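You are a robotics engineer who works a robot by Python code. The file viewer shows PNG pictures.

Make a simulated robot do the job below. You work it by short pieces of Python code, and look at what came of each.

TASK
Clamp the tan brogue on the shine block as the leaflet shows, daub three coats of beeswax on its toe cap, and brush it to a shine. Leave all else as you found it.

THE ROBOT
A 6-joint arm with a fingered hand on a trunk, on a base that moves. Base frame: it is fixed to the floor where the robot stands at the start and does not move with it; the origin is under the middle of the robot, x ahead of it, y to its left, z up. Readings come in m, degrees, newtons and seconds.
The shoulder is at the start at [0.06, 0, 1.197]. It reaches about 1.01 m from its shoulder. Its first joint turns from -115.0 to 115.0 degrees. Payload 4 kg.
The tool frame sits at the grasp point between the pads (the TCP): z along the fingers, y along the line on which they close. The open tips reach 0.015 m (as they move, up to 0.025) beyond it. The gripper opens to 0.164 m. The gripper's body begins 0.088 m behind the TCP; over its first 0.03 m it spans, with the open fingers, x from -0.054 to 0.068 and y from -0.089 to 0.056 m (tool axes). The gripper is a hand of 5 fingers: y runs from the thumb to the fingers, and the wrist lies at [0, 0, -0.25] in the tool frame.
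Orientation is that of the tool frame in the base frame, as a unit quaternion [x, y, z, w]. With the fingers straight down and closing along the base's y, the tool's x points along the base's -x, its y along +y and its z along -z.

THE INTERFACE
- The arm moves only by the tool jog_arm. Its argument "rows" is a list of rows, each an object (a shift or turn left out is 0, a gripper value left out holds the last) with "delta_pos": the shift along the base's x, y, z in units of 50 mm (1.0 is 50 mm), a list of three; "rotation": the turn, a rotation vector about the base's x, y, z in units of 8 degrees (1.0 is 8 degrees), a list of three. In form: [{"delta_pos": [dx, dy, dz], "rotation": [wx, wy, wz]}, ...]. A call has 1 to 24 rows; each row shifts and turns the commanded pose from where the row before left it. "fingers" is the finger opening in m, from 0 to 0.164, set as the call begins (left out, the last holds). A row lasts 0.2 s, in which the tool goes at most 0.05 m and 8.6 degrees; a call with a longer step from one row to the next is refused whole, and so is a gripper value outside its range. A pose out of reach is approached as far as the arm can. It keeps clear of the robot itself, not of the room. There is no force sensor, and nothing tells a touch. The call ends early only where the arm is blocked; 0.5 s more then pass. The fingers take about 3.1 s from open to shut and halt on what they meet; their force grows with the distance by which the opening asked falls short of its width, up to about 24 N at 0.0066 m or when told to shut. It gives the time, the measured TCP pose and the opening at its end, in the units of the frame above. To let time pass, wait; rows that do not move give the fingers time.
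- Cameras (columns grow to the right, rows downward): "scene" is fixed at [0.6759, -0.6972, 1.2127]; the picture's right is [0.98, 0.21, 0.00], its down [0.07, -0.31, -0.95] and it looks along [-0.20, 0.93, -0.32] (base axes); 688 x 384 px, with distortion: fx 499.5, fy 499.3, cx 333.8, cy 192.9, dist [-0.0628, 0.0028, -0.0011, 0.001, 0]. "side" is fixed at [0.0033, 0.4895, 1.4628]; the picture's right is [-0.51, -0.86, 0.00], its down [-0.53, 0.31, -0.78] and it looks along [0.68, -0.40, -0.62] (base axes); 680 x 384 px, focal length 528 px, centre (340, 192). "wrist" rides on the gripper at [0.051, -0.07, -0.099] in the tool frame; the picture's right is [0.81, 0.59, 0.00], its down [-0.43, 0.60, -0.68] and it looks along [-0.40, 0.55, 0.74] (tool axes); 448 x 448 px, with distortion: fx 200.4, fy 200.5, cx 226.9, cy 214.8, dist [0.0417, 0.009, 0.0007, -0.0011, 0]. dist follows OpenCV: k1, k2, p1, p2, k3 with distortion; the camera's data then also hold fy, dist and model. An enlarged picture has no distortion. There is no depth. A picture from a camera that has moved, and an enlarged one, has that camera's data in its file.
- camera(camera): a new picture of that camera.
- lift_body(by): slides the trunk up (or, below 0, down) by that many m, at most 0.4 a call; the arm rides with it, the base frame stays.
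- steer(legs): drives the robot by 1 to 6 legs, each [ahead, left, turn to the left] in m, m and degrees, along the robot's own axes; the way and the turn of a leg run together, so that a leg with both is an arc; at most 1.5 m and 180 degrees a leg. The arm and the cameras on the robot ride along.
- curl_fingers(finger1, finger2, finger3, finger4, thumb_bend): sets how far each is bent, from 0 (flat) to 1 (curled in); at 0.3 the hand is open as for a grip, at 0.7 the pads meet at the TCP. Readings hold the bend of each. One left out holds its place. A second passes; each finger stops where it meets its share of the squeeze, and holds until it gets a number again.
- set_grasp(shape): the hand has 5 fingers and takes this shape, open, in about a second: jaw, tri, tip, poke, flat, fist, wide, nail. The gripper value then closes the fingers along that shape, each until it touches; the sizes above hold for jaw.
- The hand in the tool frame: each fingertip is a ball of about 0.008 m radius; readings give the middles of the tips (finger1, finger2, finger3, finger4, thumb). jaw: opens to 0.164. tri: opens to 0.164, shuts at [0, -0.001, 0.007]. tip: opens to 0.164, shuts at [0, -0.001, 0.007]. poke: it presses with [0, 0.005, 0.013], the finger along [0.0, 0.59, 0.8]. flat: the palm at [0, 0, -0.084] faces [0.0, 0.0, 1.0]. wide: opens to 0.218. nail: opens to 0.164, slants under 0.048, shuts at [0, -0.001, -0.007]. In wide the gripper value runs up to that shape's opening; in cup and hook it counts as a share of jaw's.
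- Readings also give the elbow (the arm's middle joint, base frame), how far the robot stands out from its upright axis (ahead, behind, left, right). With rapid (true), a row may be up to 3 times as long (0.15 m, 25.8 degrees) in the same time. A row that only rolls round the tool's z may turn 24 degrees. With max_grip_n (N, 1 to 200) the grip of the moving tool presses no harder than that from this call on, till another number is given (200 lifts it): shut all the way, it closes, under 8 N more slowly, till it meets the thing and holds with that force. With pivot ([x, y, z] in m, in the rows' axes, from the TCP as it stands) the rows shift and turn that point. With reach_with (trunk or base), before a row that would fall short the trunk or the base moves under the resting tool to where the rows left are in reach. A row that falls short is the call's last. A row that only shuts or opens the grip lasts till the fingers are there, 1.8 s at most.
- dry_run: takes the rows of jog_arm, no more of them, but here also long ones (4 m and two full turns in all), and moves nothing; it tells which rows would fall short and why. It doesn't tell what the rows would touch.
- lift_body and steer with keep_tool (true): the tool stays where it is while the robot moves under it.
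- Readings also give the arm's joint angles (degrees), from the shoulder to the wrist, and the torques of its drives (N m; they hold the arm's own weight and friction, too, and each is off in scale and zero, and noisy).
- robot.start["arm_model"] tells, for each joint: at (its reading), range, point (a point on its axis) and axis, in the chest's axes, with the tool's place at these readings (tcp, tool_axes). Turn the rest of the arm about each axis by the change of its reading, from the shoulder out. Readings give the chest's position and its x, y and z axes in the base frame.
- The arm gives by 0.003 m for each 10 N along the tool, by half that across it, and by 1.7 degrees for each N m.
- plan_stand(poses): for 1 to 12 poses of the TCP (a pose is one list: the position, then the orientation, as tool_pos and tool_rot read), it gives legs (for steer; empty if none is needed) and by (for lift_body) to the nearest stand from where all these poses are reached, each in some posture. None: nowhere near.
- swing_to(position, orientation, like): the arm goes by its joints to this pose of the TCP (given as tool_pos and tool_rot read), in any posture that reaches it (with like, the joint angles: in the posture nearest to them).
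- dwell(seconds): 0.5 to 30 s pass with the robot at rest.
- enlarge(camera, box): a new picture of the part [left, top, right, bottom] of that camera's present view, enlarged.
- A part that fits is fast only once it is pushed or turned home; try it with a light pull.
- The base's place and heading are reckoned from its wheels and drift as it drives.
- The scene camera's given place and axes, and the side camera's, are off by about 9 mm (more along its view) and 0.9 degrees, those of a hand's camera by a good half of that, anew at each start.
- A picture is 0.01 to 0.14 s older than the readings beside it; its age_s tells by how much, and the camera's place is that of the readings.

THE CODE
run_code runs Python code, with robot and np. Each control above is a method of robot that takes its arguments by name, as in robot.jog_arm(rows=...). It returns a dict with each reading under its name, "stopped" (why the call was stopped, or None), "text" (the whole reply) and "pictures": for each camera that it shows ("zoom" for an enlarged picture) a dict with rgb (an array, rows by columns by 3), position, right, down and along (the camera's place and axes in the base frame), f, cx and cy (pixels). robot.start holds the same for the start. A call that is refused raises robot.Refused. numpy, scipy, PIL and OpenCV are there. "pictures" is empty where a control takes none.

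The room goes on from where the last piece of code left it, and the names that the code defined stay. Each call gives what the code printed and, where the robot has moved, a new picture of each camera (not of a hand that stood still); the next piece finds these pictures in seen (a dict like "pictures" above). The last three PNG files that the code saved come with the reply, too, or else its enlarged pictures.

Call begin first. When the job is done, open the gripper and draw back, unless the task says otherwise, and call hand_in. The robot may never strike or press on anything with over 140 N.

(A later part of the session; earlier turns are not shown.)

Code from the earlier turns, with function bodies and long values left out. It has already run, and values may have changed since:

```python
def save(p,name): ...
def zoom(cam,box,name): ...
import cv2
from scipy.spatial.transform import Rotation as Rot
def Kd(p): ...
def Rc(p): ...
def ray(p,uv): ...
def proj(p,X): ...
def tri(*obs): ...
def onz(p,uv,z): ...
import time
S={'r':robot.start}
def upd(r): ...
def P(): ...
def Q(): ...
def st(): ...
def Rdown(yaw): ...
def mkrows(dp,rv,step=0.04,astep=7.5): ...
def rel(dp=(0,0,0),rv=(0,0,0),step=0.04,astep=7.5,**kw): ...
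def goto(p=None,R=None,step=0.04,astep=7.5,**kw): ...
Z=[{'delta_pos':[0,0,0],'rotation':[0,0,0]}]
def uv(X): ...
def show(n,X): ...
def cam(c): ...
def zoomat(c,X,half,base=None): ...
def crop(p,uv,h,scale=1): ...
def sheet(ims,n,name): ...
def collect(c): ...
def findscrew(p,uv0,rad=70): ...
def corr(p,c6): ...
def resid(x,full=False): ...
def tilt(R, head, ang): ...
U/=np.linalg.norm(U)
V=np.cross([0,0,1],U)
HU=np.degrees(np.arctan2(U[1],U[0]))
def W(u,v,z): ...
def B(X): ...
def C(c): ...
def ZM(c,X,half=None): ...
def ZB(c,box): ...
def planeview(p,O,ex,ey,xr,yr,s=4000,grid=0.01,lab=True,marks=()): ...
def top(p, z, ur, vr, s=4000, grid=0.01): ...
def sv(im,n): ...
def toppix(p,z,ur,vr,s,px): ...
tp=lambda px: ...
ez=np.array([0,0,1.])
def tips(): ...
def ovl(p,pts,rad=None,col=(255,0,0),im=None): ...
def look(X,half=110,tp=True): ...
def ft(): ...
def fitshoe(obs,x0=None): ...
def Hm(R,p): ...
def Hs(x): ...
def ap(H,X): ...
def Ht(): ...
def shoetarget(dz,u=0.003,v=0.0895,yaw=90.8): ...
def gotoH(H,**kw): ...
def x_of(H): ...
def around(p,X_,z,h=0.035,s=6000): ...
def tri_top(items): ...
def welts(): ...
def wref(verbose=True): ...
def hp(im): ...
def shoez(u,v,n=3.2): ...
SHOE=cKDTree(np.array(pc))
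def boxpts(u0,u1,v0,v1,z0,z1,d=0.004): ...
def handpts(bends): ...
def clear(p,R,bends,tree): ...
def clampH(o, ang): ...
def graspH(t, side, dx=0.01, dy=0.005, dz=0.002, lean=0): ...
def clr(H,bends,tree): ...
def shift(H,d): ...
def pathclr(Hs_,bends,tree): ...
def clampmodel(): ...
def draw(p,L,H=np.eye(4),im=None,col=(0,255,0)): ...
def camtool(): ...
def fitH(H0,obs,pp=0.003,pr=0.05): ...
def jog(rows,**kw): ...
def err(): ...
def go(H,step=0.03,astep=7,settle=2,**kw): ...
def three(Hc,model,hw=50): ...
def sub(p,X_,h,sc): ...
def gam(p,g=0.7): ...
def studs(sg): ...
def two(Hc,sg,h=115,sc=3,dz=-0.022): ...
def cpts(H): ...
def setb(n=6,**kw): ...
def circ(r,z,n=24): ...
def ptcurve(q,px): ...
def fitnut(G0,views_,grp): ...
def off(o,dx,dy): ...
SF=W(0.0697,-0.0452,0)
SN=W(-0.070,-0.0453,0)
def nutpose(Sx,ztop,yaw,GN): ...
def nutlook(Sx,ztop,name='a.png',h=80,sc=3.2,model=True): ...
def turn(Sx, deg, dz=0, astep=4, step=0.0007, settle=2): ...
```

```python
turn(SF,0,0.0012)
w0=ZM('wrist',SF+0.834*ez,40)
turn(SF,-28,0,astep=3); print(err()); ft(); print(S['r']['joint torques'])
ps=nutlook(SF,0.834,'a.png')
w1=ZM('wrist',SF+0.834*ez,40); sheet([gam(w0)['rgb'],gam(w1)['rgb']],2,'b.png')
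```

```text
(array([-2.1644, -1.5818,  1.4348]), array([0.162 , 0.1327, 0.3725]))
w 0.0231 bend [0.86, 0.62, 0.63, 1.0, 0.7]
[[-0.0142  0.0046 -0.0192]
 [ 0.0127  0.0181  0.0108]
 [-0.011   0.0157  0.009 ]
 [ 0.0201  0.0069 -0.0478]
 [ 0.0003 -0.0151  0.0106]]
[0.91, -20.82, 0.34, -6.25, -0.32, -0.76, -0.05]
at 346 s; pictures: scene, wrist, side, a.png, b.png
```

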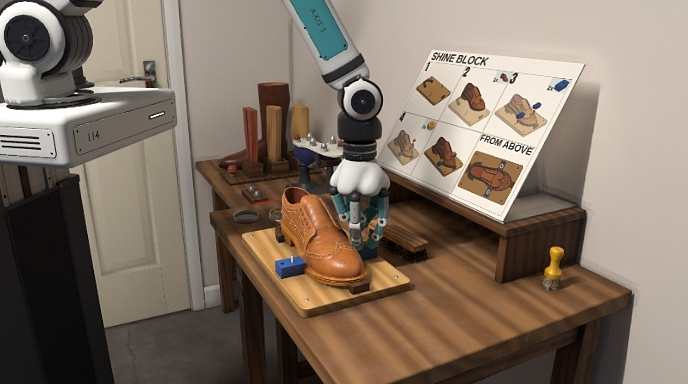

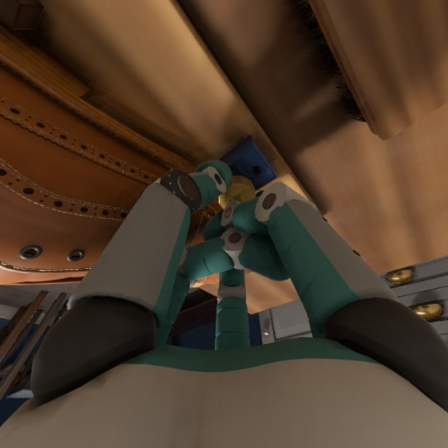

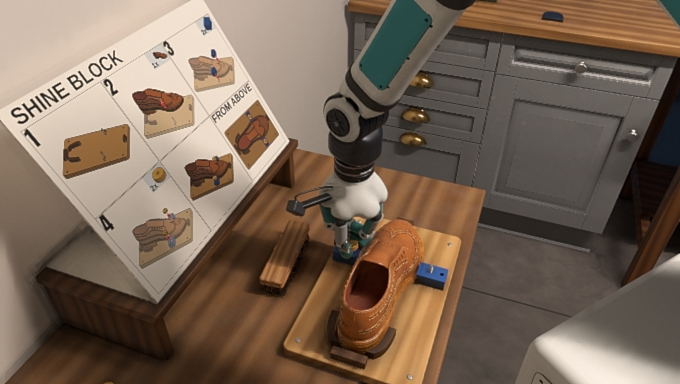

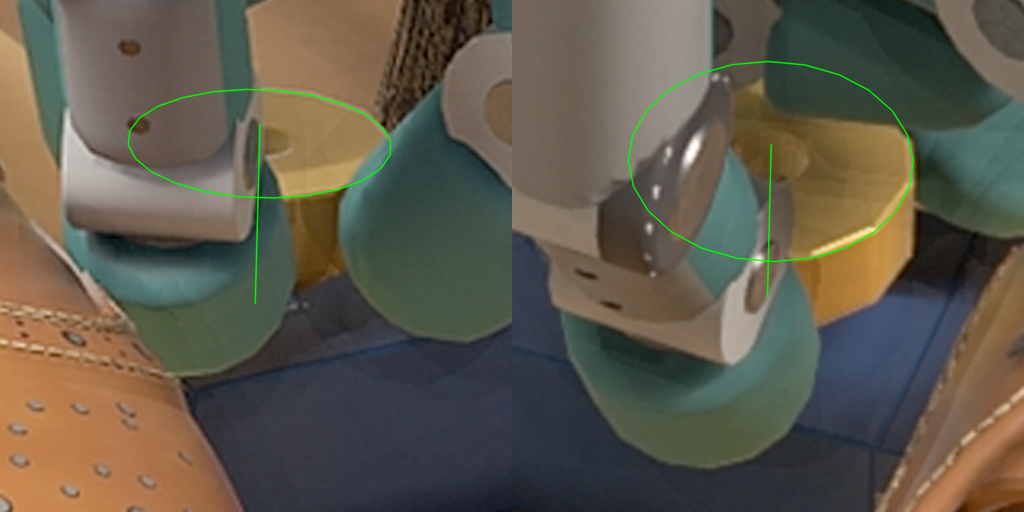

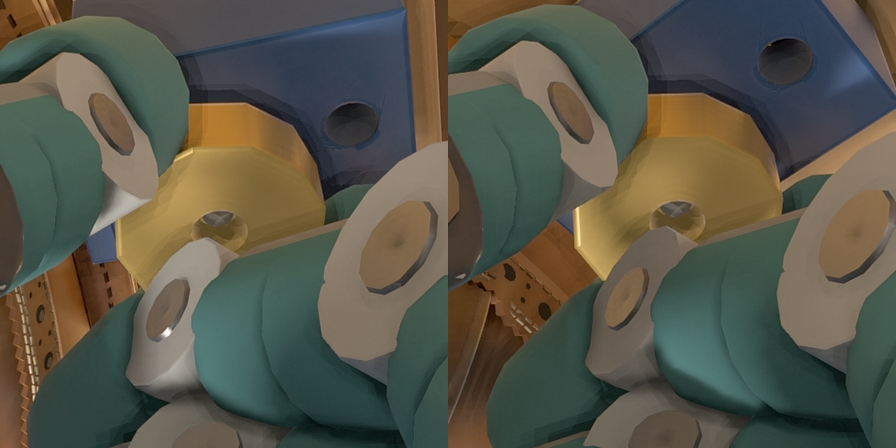

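```python
turn(SF,0,0.0015)
r=setb(finger2=0.615,finger3=0.615,thumb_bend=0.615); ft()
Hsave=S['cmd'].copy()
go(shift(S['cmd'],0.02*ez),0.005); go(shift(S['cmd'],0.04*ez),0.015)
def nutelev(Sx,name='a.png'):
    ims=[]
    for c_ in('scene','side'):
        p=gam(ZM(c_,Sx+0.826*ez),0.8); ims.append(planeview(p,Sx,np.array(p['right']),ez,(-0.02,0.02),(0.807,0.847),12000,0.002))
    sheet(ims,2,name)
nutelev(SF)
```

```text
w 0.0276 bend [0.86, 0.61, 0.61, 1.0, 0.61]
[[-0.0142  0.0046 -0.0192]
 [ 0.0153  0.0218  0.0078]
 [-0.0155  0.0214  0.0067]
 [ 0.0201  0.0069 -0.0478]
 [ 0.0002 -0.0271  0.007 ]]
at 354 s; pictures: scene, wrist, side, a.png
```

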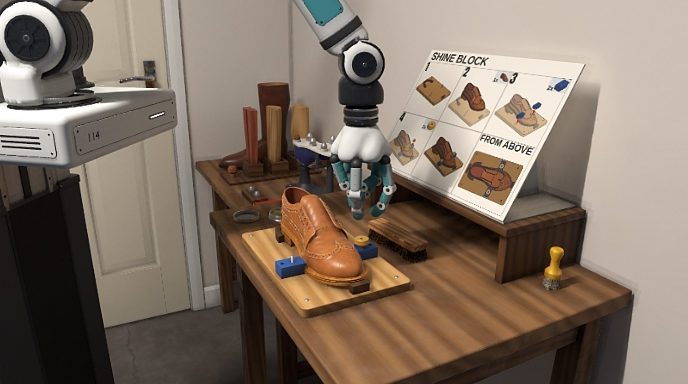

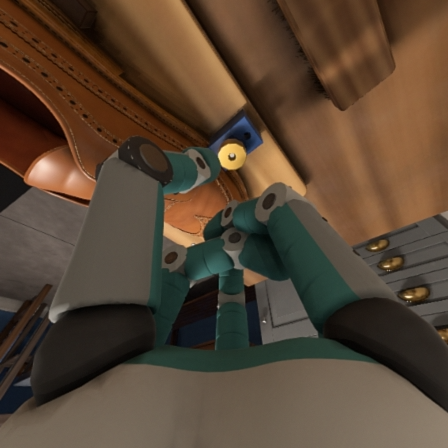

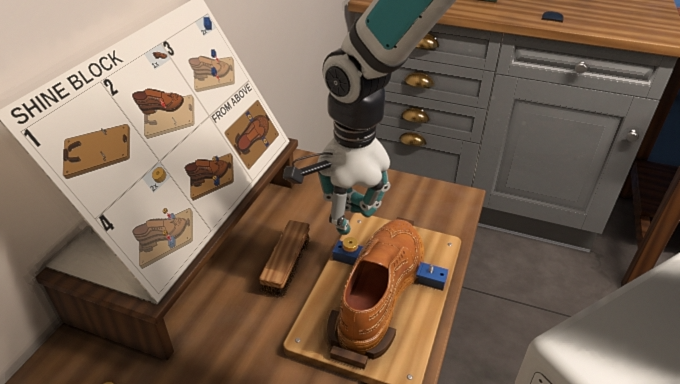

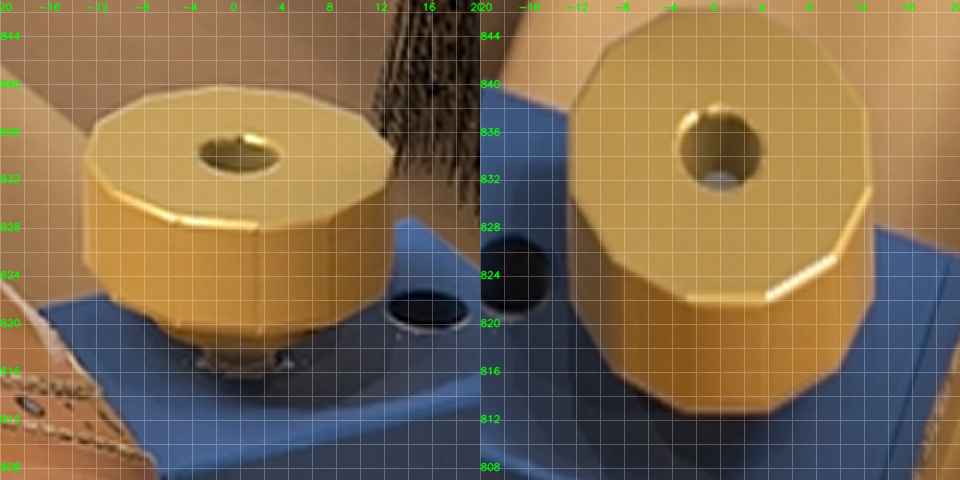

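```python
t0=time.time()
S['cmd']=shift(S['cmd'],-0.0008*U-0.0006*V-0.0005*ez)
def quick(n=2,**kw):
    r=upd(robot.curl_fingers(**kw)); 
    return upd(robot.dwell(seconds=0.5*n)) if n else r
def stroke3(Sx,y0,y1,z,dz=0,op=0.63):
    go(Hm(Rdown(HU+y0),Sx+z*ez),0.004,7.5,1)
    quick(2,finger2=0.72,finger3=0.72,thumb_bend=0.72); f0=np.array(S['r']['fingertips'])[[1,2,4]]
    turn(Sx,y1-y0,dz,astep=5,settle=1); tq=S['r']['joint torques']; e=err()
    quick(3,finger2=op,finger3=op,thumb_bend=op)
    print('r',np.hypot(f0[:,0],f0[:,1]).round(4),'z',f0[:,2],'tq',tq[1],tq[4:],e[0].round(1),e[1].round(1),'open',np.hypot(*np.array(S['r']['fingertips'])[[1,2,4],:2].T).round(4))
quick(1,finger2=0.625,finger3=0.625,thumb_bend=0.625)
go(Hm(Rdown(HU-64),SF+0.862*ez),0.015)
for i in range(4): stroke3(SF,-62,-90,0.8415,-0.0003)
go(shift(S['cmd'],0.02*ez),0.005); go(shift(S['cmd'],0.04*ez),0.015)
nutelev(SF); print(time.time()-t0,S['r']['t'])
```

```text
r [0.0189 0.0206 0.018 ] z [0.0084 0.0092 0.0115] tq -21.4 [-0.56, -0.75, -0.1] [-0.4  0.1  1.4] [ 0.4 -0.   0.2] open [0.0221 0.0226 0.0212]
r [0.0197 0.0185 0.0172] z [0.0097 0.0091 0.0112] tq -21.34 [-0.51, -0.79, -0.06] [0.3 0.8 0.9] [0.4 0.2 0.4] open [0.0221 0.0194 0.0336]
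r [0.0197 0.0185 0.019 ] z [0.0093 0.0099 0.0101] tq -21.95 [-0.38, -0.55, -0.05] [0.4 1.6 0.9] [-0.  -0.   0.4] open [0.0221 0.0223 0.0233]
r [0.0192 0.019  0.0164] z [0.0095 0.01   0.0101] tq -20.96 [-0.56, -0.63, -0.02] [1.1 0.8 2. ] [ 0.3 -0.1  0.1] open [0.0216 0.0214 0.0237]
64.31743931770325 390.7
at 391 s; pictures: scene, wrist, side, a.png
```

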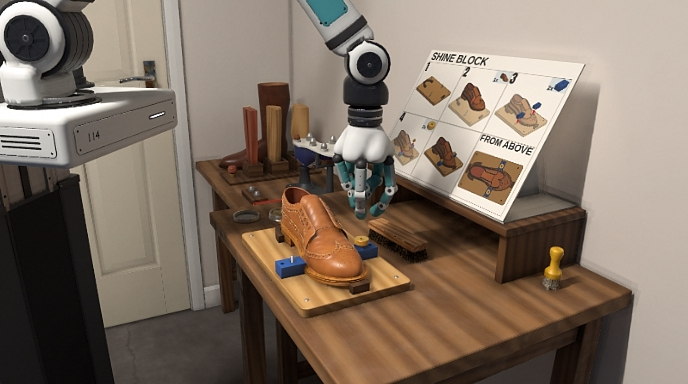

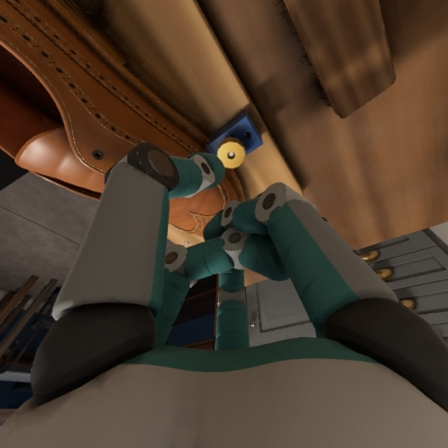

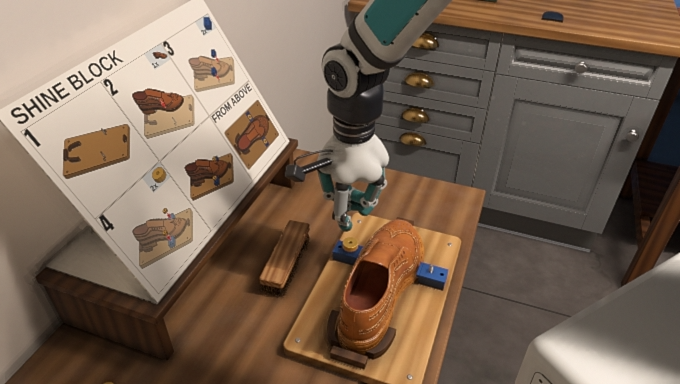

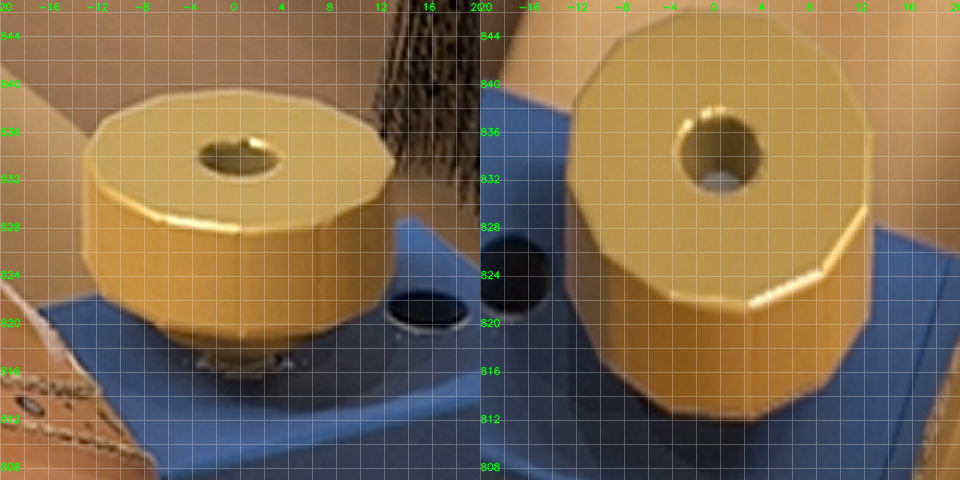

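```python
go(Hm(Rdown(HU-90),W(0.09,-0.1,0.97)),0.02); go(Hm(Rdown(HU),W(0.05,-0.24,0.97)),0.03)
r=setb(finger2=0.45,finger3=0.45,thumb_bend=0.45); r=setb(finger1=0.45); r=setb(finger4=0.45); ft()
r=setb(finger3=1.0); r=setb(finger2=1.0); ft()
r=setb(finger1=0.62,finger4=0.62,thumb_bend=0.58); ft()
look(P()+[0,0,0.04],100)
b14=[.64,.88,1,.64,.58]
for sg,Sx in ((1,SF),(-1,SN)):
    print(sg,[(yaw,int(clear(Sx+0.838*ez,Rdown(HU+yaw),b14,SHOE)[:7].min())) for yaw in range(-180,180,10)])
```

```text
w 0.0544 bend [0.45, 0.45, 0.45, 0.6, 0.45]
[[ 0.0559 -0.0176  0.006 ]
 [ 0.0342  0.048   0.0064]
 [-0.0349  0.0481  0.0064]
 [-0.0304 -0.0098  0.0045]
 [ 0.     -0.0586  0.0059]]
w 0.0544 bend [0.45, 0.83, 1.0, 0.45, 0.45]
[[ 0.0559 -0.0176  0.006 ]
 [ 0.0006 -0.0003 -0.0218]
 [ 0.0131 -0.0188 -0.0483]
 [-0.0558 -0.0182  0.0068]
 [ 0.     -0.0586  0.0059]]
w 0.0209 bend [0.62, 0.83, 1.0, 0.62, 0.58]
[[ 0.0239 -0.0081  0.0061]
 [-0.0001 -0.0008 -0.023 ]
 [ 0.0131 -0.0175 -0.0498]
 [-0.0243 -0.0077  0.0061]
 [-0.0007 -0.0352  0.0073]]
1 [(-180, 2), (-170, 1), (-160, 2), (-150, 4), (-140, 2), (-130, -3), (-120, -9), (-110, -9), (-100, -9), (-90, -9), (-80, -9), (-70, -9), (-60, -10), (-50, -10), (-40, -9), (-30, -7), (-20, -8), (-10, -8), (0, -9), (10, -8), (20, -9), (30, -10), (40, -9), (50, -10), (60, -9), (70, -9), (80, -9), (90, -9), (100, -10), (110, -7), (120, -3), (130, 0), (140, 2), (150, 4), (160, 7), (170, 4)]
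-1 [(-180, -9), (-170, -9), (-160, -9), (-150, -9), (-140, -9), (-130, -10), (-120, -9), (-110, -9), (-100, -10), (-90, -10), (-80, -9), (-70, -7), (-60, -2), (-50, 4), (-40, 5), (-30, 3), (-20, 2), (-10, 2), (0, 4), (10, 6), (20, 11), (30, 8), (40, 6), (50, 2), (60, -2), (70, -6), (80, -9), (90, -10), (100, -9), (110, -9), (120, -9), (130, -9), (140, -10), (150, -9), (160, -9), (170, -8)]
at 421 s; pictures: scene, wrist, side, a.png, b.png
```

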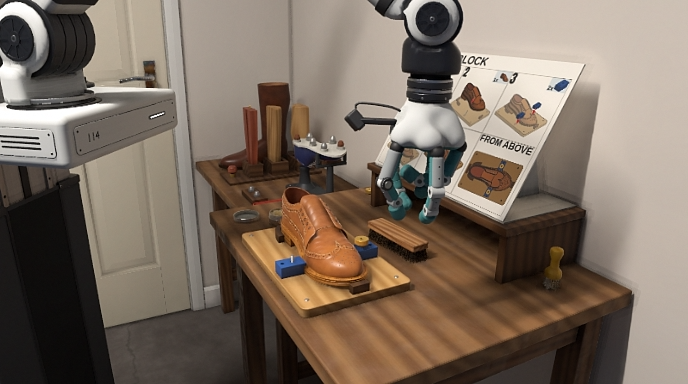

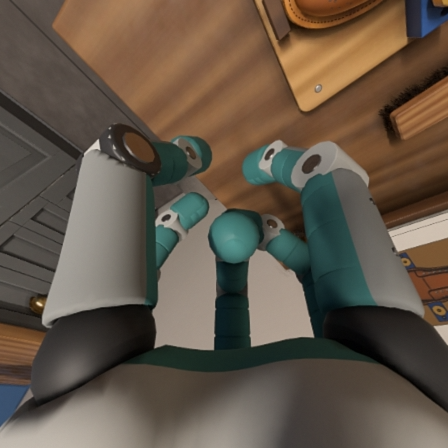

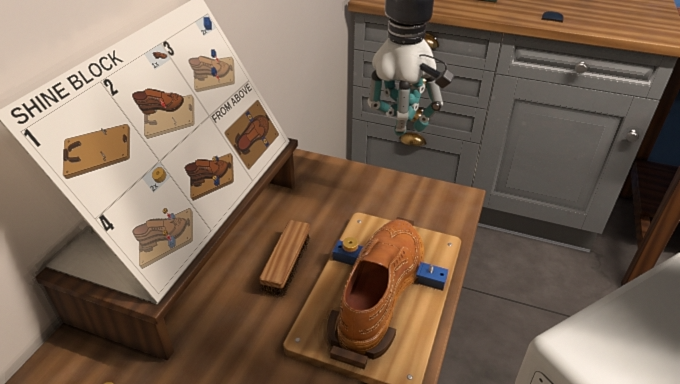

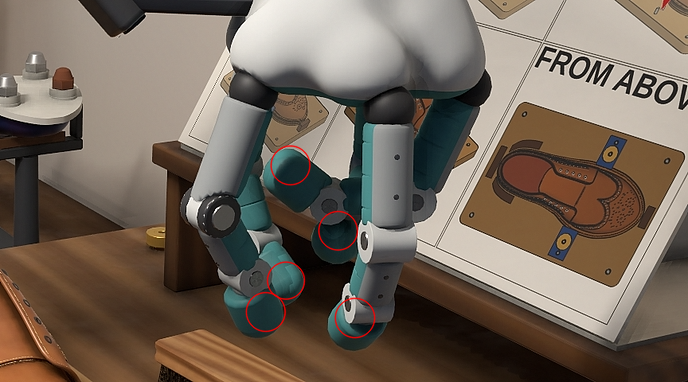

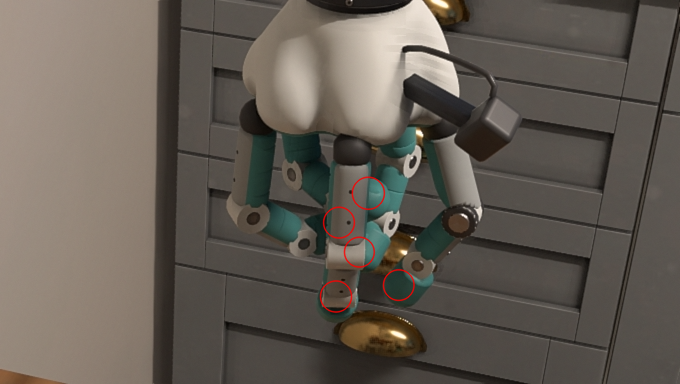

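```python
r=setb(finger1=0.45,finger4=0.45,thumb_bend=0.45); r=setb(finger2=0.45); r=setb(finger3=0.45)
r=setb(finger4=1.0); r=setb(finger3=0.82); ft()
r=setb(finger1=0.55,finger2=0.62,thumb_bend=0.62); ft()
look(P()+[0,0,0.04],100)
for bb in ([.55,.62,.82,1,.62],[.55,.62,1,.82,.62]):
  for sg,Sx,rg in ((1,SF,range(-170,-45,10)),(-1,SN,range(10,140,10))):
    print(sg,[(yaw,int(clear(Sx+0.838*ez,Rdown(HU+yaw),bb,SHOE)[:7].min())) for yaw in rg])
```

```text
w 0.0547 bend [0.45, 0.45, 0.75, 1.0, 0.45]
[[ 0.0564 -0.0184  0.0071]
 [ 0.0354  0.0478  0.0057]
 [-0.0006  0.0021 -0.0048]
 [ 0.0204  0.0063 -0.0474]
 [ 0.0001 -0.0602  0.0074]]
w 0.0245 bend [0.55, 0.62, 0.82, 1.0, 0.62]
[[ 0.0374 -0.0112  0.0073]
 [ 0.0135  0.0198  0.0068]
 [ 0.007  -0.0093 -0.0115]
 [ 0.0204  0.0063 -0.0474]
 [-0.0003 -0.0251  0.0054]]
1 [(-170, -6), (-160, -1), (-150, 0), (-140, 2), (-130, 5), (-120, 4), (-110, 2), (-100, 1), (-90, 2), (-80, 3), (-70, 2), (-60, -4), (-50, -10)]
-1 [(10, -5), (20, 1), (30, 4), (40, 2), (50, 1), (60, 1), (70, 2), (80, 4), (90, 9), (100, 8), (110, 6), (120, 2), (130, -3)]
1 [(-170, -6), (-160, -1), (-150, 3), (-140, 6), (-130, 4), (-120, 0), (-110, -2), (-100, -2), (-90, -1), (-80, 0), (-70, 1), (-60, -4), (-50, -10)]
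-1 [(10, -5), (20, 1), (30, 8), (40, 6), (50, 5), (60, 5), (70, 6), (80, 8), (90, 7), (100, 5), (110, 3), (120, 1), (130, -3)]
at 447 s; pictures: scene, wrist, side, a.png, b.png
```

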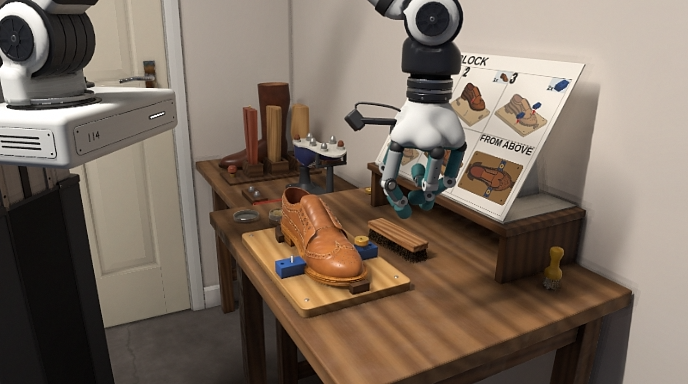

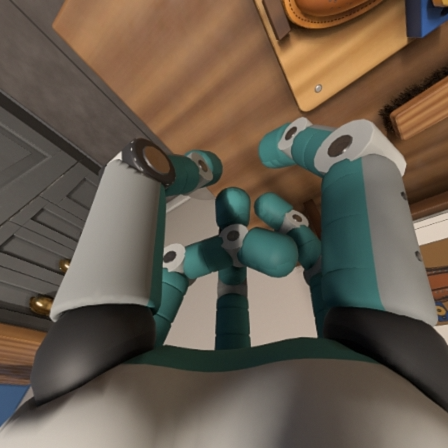

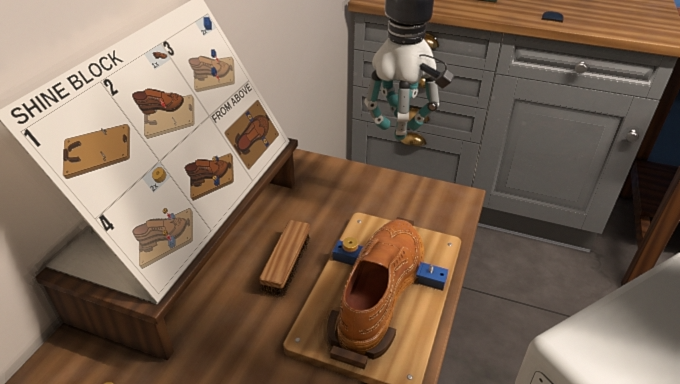

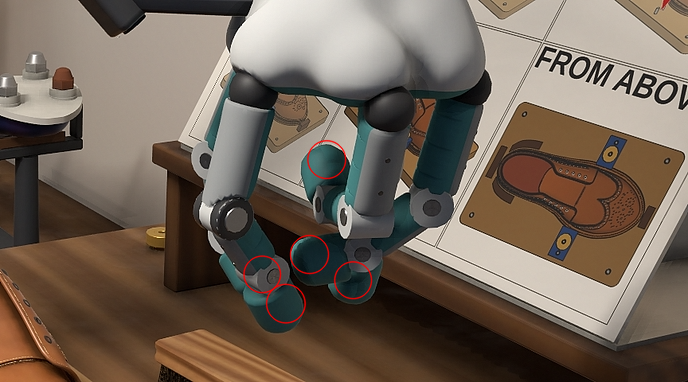

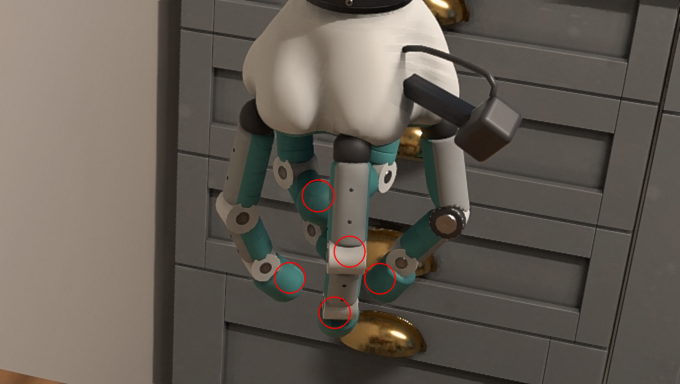

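```python
def radii(): f=np.array(S['r']['fingertips']); return np.hypot(f[:,0],f[:,1])
def opento(op,idx=(1,4),tries=8,rmin=0.0225,**kw):
    names=['finger1','finger2','finger3','finger4','thumb_bend']
    upd(robot.curl_fingers(**{names[i]:op for i in idx}))
    for k in range(tries):
        upd(robot.dwell(seconds=0.5)); r_=radii()[list(idx)]
        if r_.min()>rmin and r_.max()<0.030: break
    return radii()[list(idx)].round(4)
def stroke2(Sx,y0,y1,z,dz=-0.0002,op=0.62,pics=False,astep=7):
    H=Hm(Rdown(HU+y0),Sx+z*ez); go(H,0.004,8,1)
    quick(2,finger2=0.72,thumb_bend=0.72); f0=radii()[[1,4]]; z0=np.array(S['r']['fingertips'])[[1,4],2]
    if pics: w0=ZM('wrist',Sx+(z-0.008)*ez,40)
    turn(Sx,y1-y0,dz,astep=astep,settle=1); tq=S['r']['joint torques']; e=err(); f1=radii()[[1,4]]
    if pics: w1=ZM('wrist',Sx+(z-0.008)*ez,40); sheet([gam(w0)['rgb'],gam(w1)['rgb']],2,'b.png')
    o=opento(op)
    print('r',f0.round(4),f1.round(4),'z',z0,'tq',tq[1],tq[4:],e[0].round(1),e[1].round(1),'open',o)
go(Hm(Rdown(HU-70),W(0.08,-0.08,0.95)),0.03); go(Hm(Rdown(HU-70),SF+0.865*ez),0.02)
stroke2(SF,-70,-150,0.841,pics=True)
ps=nutlook(SF,0.8335,'a.png')
```

```text
r [0.0211 0.015 ] [0.0192 0.015 ] z [0.0097 0.0085] tq -21.91 [-1.04, 0.59, -0.17] [ 2.7 -0.   2.4] [ 0.2 -0.3  0.2] open [0.028  0.0259]
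at 459 s; pictures: scene, wrist, side, b.png, a.png
```

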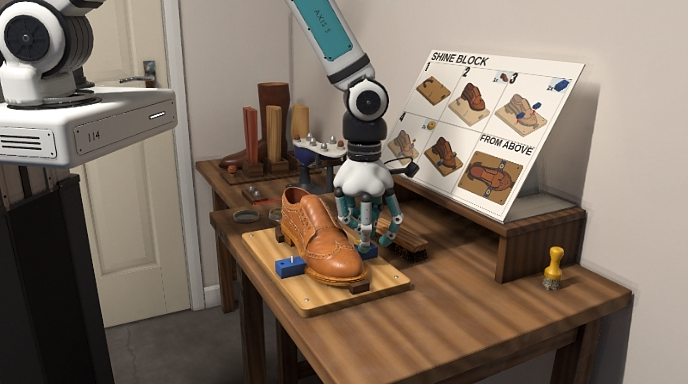

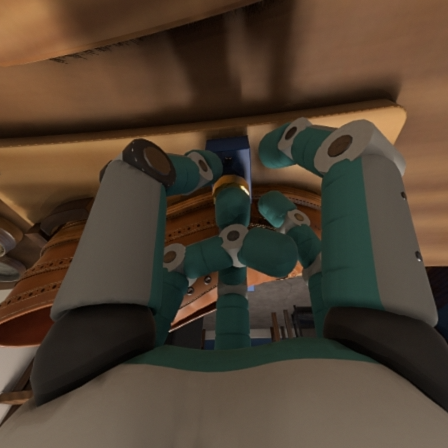

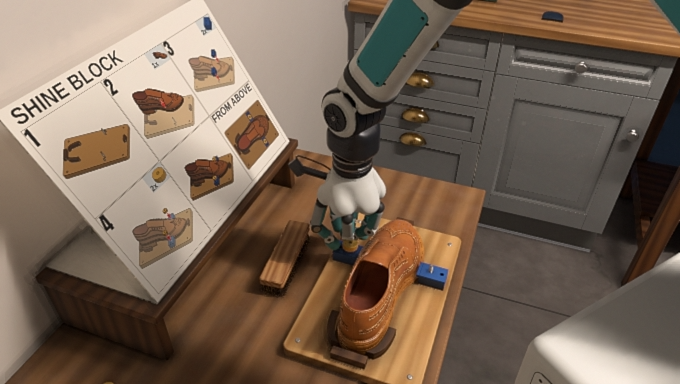

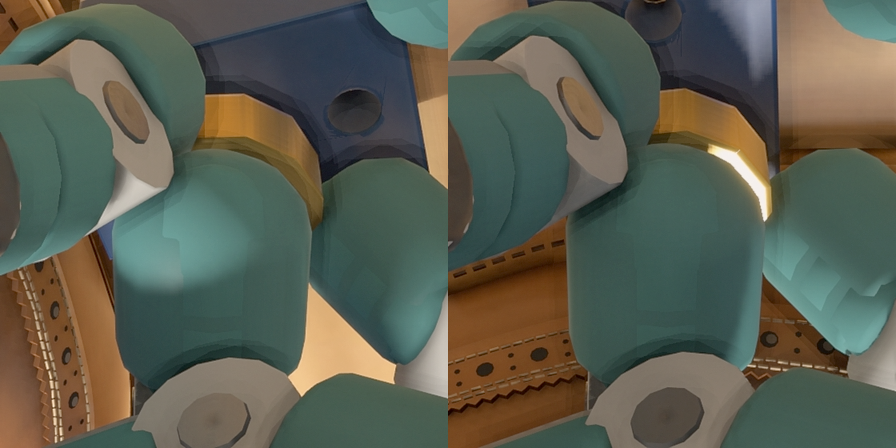

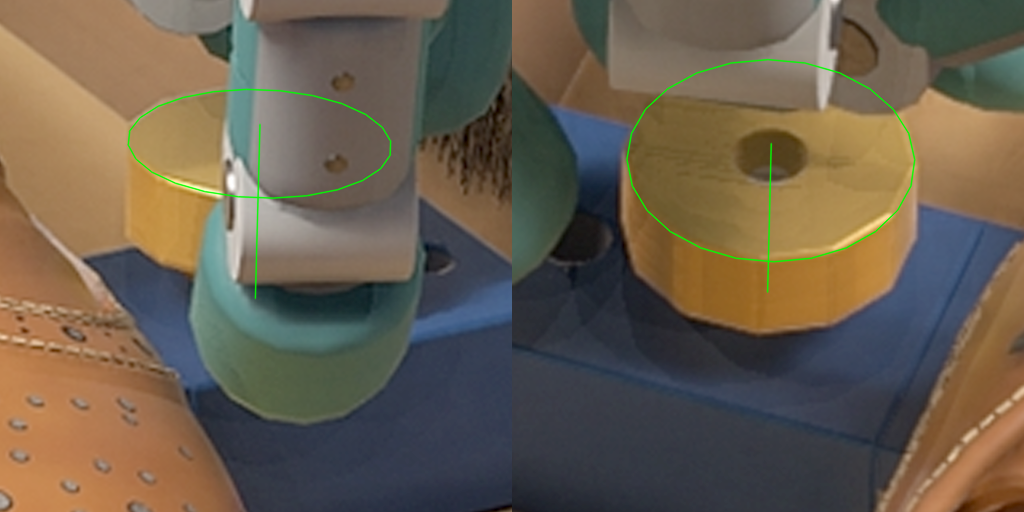

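```python
def nutmeas(Sx,c_='side',z0=0.832,name=None):
    p=ZM(c_,Sx+0.826*ez); im=p['rgb'].astype(np.float32)
    # lower silhouette of the knurl against the blue clamp
    g=cv2.GaussianBlur(im[...,0]-im[...,2],(0,0),0.7)
    c=proj(p,Sx+(z0-0.009)*ez)[0]; k=p['f']/((Sx+z0*ez-p['position'])@p['along'])
    pts=[]
    for x_ in range(int(c[0]-0.0105*k),int(c[0]+0.0105*k)):
        y0=int(c[1]); col=g[y0:y0+int(0.017*k),x_]
        d=-np.gradient(col); j=int(np.argmax(d))
        if 3<=j<len(d)-4 and col[j-3]>35 and col[j+3]<15 and im[y0+j+3,x_,2]>=im[y0+j+3,x_,1]:
            wv=np.clip(d[j-2:j+3],0,None); pts.append((x_,y0+j+(wv*np.arange(-2,3)).sum()/wv.sum()))
    pts=np.array(pts)
    if len(pts)<25: return None
    best=None
    for ph in np.arange(0,30,1.0):
        t=np.radians(ph+30*np.arange(13)); ring=np.c_[0.013*np.cos(t),0.013*np.sin(t),0*t]+Sx+(z0-0.009)*ez
        q=proj(p,ring)[:12]; lo=q[q[:,1]>c[1]-0.002*k]; lo=lo[np.argsort(lo[:,0])]
        for dx in np.arange(-2,2.1,0.5):
            r_=pts[:,1]-np.interp(pts[:,0]-dx,lo[:,0],lo[:,1]); 
            if best is None or r_.std()<best[0]: best=(r_.std(),ph,r_.mean(),dx)
    kz=proj(p,Sx+(z0-0.001)*ez)[0,1]-proj(p,Sx+z0*ez)[0,1]
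    return dict(z=round(z0*1000-best[2]/kz,2),ph=best[1],sd=round(best[0],2),n=len(pts))
print(nutmeas(SF))
for i in range(6):
    stroke2(SF,-70,-150,0.8405-0.00022*i); print(nutmeas(SF))
ps=nutlook(SF,0.8322,'a.png')
```

```text
{'z': np.float64(833.88), 'ph': np.float64(24.0), 'sd': np.float64(0.21), 'n': 74}
r [0.0206 0.0149] [0.0206 0.0149] z [0.0094 0.0096] tq -20.34 [-0.9, 0.99, -0.13] [2.7 1.2 2.3] [ 0.3 -0.3 -0. ] open [0.0267 0.0248]
{'z': np.float64(833.64), 'ph': np.float64(3.0), 'sd': np.float64(0.17), 'n': 74}
r [0.0198 0.0159] [0.0198 0.0144] z [0.01 0.01] tq -21.22 [-0.97, 1.1, -0.06] [2.6 0.3 3.6] [ 0.  -0.4  0.1] open [0.0274 0.0253]
{'z': np.float64(833.4), 'ph': np.float64(9.0), 'sd': np.float64(0.18), 'n': 73}
r [0.0196 0.0181] [0.0195 0.0172] z [0.0093 0.0107] tq -21.48 [-0.44, 0.2, -0.05] [0.9 0.7 2.7] [ 0.  -0.4 -0.4] open [0.0251 0.0252]
{'z': np.float64(833.28), 'ph': np.float64(18.0), 'sd': np.float64(0.2), 'n': 74}
r [0.021  0.0162] [0.0203 0.0152] z [0.0092 0.0094] tq -20.45 [-0.85, 1.1, -0.07] [ 3.3 -0.1  3.8] [ 0.1 -0.7 -0.2] open [0.0285 0.0247]
{'z': np.float64(833.03), 'ph': np.float64(23.0), 'sd': np.float64(0.21), 'n': 74}
r [0.0215 0.017 ] [0.0198 0.0149] z [0.0102 0.0109] tq -20.23 [-1.01, 1.47, -0.1] [2.4 0.2 3.9] [-0.1 -0.6 -0. ] open [0.0201 0.0312]
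{'z': np.float64(832.81), 'ph': np.float64(24.0), 'sd': np.float64(0.23), 'n': 74}
r [0.0216 0.017 ] [0.0202 0.0157] z [0.0101 0.0097] tq -21.57 [-0.95, 0.55, -0.15] [2.3 0.4 3.6] [ 0.2 -0.7 -0.4] open [0.0273 0.0248]
{'z': np.float64(832.65), 'ph': np.float64(24.0), 'sd': np.float64(0.24), 'n': 74}
at 518 s; pictures: scene, wrist, side, a.png
```

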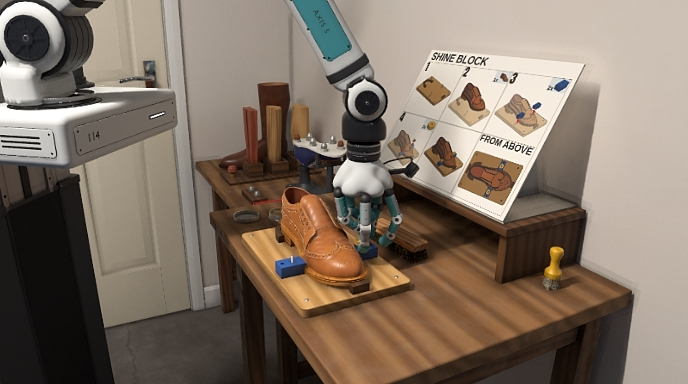

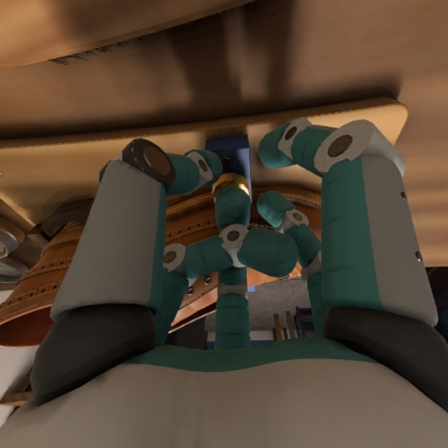

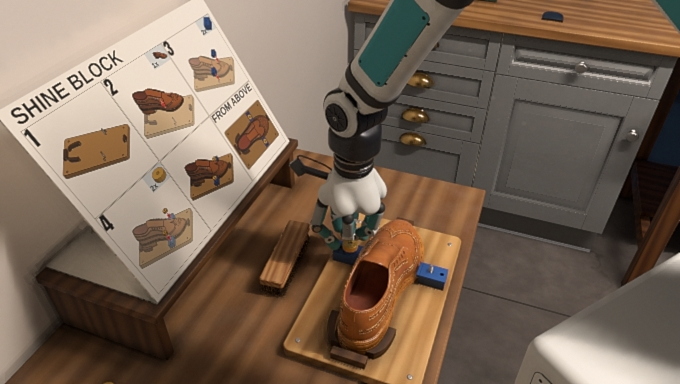

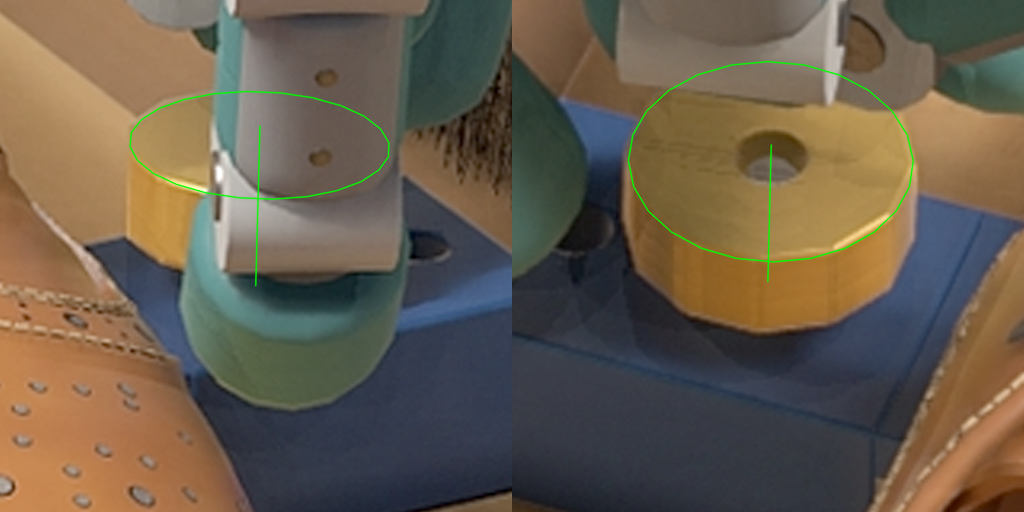

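```python
zl=832.65; still=0
for i in range(14):
    stroke2(SF,-70,-150,zl/1000+0.0070); m=nutmeas(SF); print(m)
    if m is None: break
    still=still+1 if zl-m['z']<0.08 else 0; zl=m['z']
    if still>=2: break
ps=nutlook(SF,0.8302,'a.png')
```

```text
r [0.0208 0.0141] [0.0208 0.0141] z [0.0098 0.0089] tq -21.88 [-0.99, 1.06, -0.18] [3.6 1.1 3.5] [-0.1 -0.6 -0. ] open [0.0272 0.0246]
{'z': np.float64(832.43), 'ph': np.float64(4.0), 'sd': np.float64(0.24), 'n': 74}
r [0.0196 0.0159] [0.0196 0.0147] z [0.009  0.0099] tq -21.98 [-0.97, 1.03, -0.13] [ 2.9 -0.6  4.9] [ 0.2 -0.7 -0.4] open [0.0259 0.0253]
{'z': np.float64(832.18), 'ph': np.float64(9.0), 'sd': np.float64(0.2), 'n': 74}
r [0.0199 0.0177] [0.019  0.0152] z [0.0096 0.0102] tq -22.0 [-0.73, 1.12, -0.06] [2.7 1.1 3.7] [-0.1 -0.4 -0.5] open [0.0253 0.024 ]
{'z': np.float64(832.03), 'ph': np.float64(12.0), 'sd': np.float64(0.21), 'n': 74}
r [0.0207 0.0151] [0.02   0.0151] z [0.0099 0.0098] tq -20.28 [-1.03, 1.19, -0.12] [ 2.4 -0.9  3.5] [-0.2 -0.6 -0.2] open [0.0202 0.0301]
{'z': np.float64(831.81), 'ph': np.float64(18.0), 'sd': np.float64(0.22), 'n': 74}
r [0.0204 0.0151] [0.0211 0.0154] z [0.0094 0.01  ] tq -20.53 [-1.02, 1.17, -0.07] [2.4 0.6 4.8] [ 0.1 -0.7 -0.5] open [0.0272 0.0252]
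{'z': np.float64(831.59), 'ph': np.float64(24.0), 'sd': np.float64(0.29), 'n': 74}
r [0.0205 0.0161] [0.0204 0.0144] z [0.0099 0.0089] tq -20.09 [-0.93, 0.77, -0.15] [2.7 1.9 6.5] [-0.1 -0.6 -0.6] open [0.0277 0.024 ]
{'z': np.float64(831.43), 'ph': np.float64(23.0), 'sd': np.float64(0.32), 'n': 74}
r [0.0201 0.0142] [0.0201 0.0144] z [0.0087 0.0093] tq -20.58 [-1.03, 1.0, -0.02] [3.9 0.6 5.1] [-0.1 -0.7 -0.7] open [0.0266 0.0252]
{'z': np.float64(831.2), 'ph': np.float64(3.0), 'sd': np.float64(0.25), 'n': 74}
OFF [-1.4 -0.2  4.8] [ 0.1 -0.  -0.7]
r [0.0196 0.0157] [0.0196 0.0154] z [0.0095 0.0103] tq -19.85 [-0.87, 1.12, -0.11] [2.2 0.4 6.1] [ 0.1 -0.7 -0.8] open [0.0255 0.0247]
{'z': np.float64(830.97), 'ph': np.float64(7.0), 'sd': np.float64(0.27), 'n': 74}
OFF [ 0.5 -0.3  4.1] [ 0.1 -0.1 -0.7]
r [0.0208 0.0165] [0.0192 0.0144] z [0.0088 0.0103] tq -19.35 [-0.95, 1.12, -0.06] [ 3.6 -0.2  4.9] [ 0.  -0.9 -0.7] open [0.0242 0.0249]
{'z': np.float64(830.72), 'ph': np.float64(6.0), 'sd': np.float64(0.28), 'n': 74}
OFF [0.8 0.5 4.5] [ 0.2 -0.  -1. ]
r [0.0193 0.0172] [0.0185 0.0088] z [0.0085 0.0105] tq -18.18 [-0.55, 0.72, -0.05] [ 2.6 -1.1  6.9] [ 0.1 -0.5 -0.8] open [0.0253 0.0248]
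{'z': np.float64(830.58), 'ph': np.float64(10.0), 'sd': np.float64(0.28), 'n': 74}
OFF [0.5 0.4 5.1] [ 0.3  0.3 -1. ]
r [0.0199 0.016 ] [0.0166 0.0099] z [0.0089 0.01  ] tq -17.19 [-0.71, -0.75, 0.08] [1.1 1.3 9.5] [ 0.  -0.4 -0.8] open [0.0253 0.0251]
{'z': np.float64(830.51), 'ph': np.float64(3.0), 'sd': np.float64(0.3), 'n': 74}
OFF [0.5 0.4 4.3] [-0.  -0.  -0.8]
r [0.0199 0.0156] [0.0176 0.0101] z [0.0085 0.01  ] tq -18.33 [-0.9, 0.07, -0.12] [0.2 0.2 9.7] [-0.1 -0.7 -0.8] open [0.025  0.0251]
{'z': np.float64(830.48), 'ph': np.float64(18.0), 'sd': np.float64(0.26), 'n': 74}
at 633 s; pictures: scene, wrist, side, a.png
```

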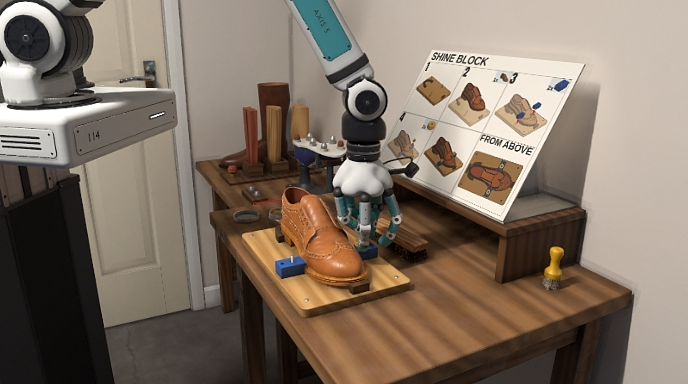

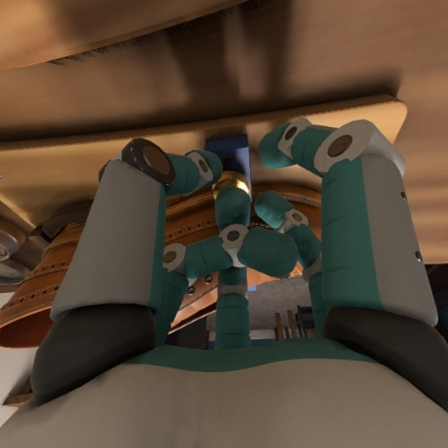

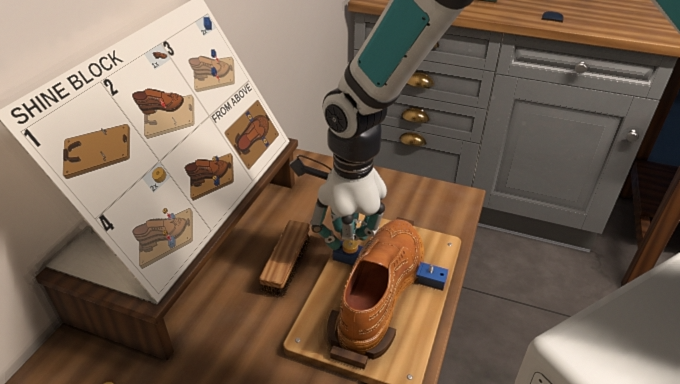

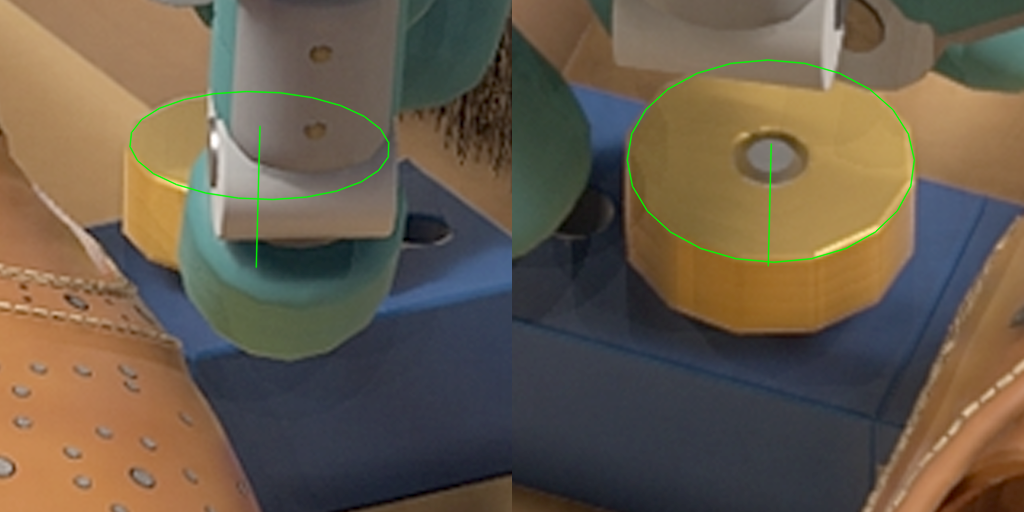

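```python
def sync(g=0.5):
    H=S['cmd']; R=Rot.from_matrix(H[:3,:3]); rv=(Q()*R.inv()).as_rotvec()
    S['cmd']=Hm(Rot.from_rotvec(rv*g)*R,H[:3,3]+g*(P()-H[:3,3]))
print(err()); sync(1.0)
def stroke2(Sx,y0,y1,z,dz=-0.0002,op=0.62,pics=False,astep=7):
    sync(0.4); H=Hm(Rdown(HU+y0),Sx+z*ez); go(H,0.004,8,1); e0=err()[0]; sync(0.3)
    quick(2,finger2=0.72,thumb_bend=0.72); f0=radii()[[1,4]]; z0=np.array(S['r']['fingertips'])[[1,4],2]
    if pics: w0=ZM('wrist',Sx+(z-0.008)*ez,40)
    turn(Sx,y1-y0,dz,astep=astep,settle=1); tq=S['r']['joint torques']; e=err(); f1=radii()[[1,4]]
    if pics: w1=ZM('wrist',Sx+(z-0.008)*ez,40); sheet([gam(w0)['rgb'],gam(w1)['rgb']],2,'b.png')
    o=opento(op)
    print('e0',e0.round(1),'r',f0.round(4),f1.round(4),'tq',tq[1],tq[4:],e[0].round(1),e[1].round(1),'open',o)
for i in range(2):
    stroke2(SF,-70,-150,0.8385,pics=True); print(nutmeas(SF))
ps=nutlook(SF,0.8302,'a.png')
```

```text
(array([-0.0045, -1.1529,  4.89  ]), array([-0.2617, -0.2229, -0.9443]))
e0 [-0.1  0.6  1.3] r [0.0204 0.0152] [0.0219 0.0143] tq -21.85 [-0.95, 0.38, 0.04] [1.9 2.9 1.4] [ 0.4 -0.2  0.5] open [0.025  0.0254]
{'z': np.float64(830.47), 'ph': np.float64(11.0), 'sd': np.float64(0.26), 'n': 74}
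e0 [-0.8  0.8 -0.9] r [0.0212 0.0165] [0.0219 0.0148] tq -21.76 [-1.56, 0.1, 0.11] [0.9 3.5 1.1] [ 0.3 -0.1  0.4] open [0.025  0.0247]
{'z': np.float64(830.46), 'ph': np.float64(10.0), 'sd': np.float64(0.21), 'n': 74}
at 652 s; pictures: scene, wrist, side, b.png, a.png
```

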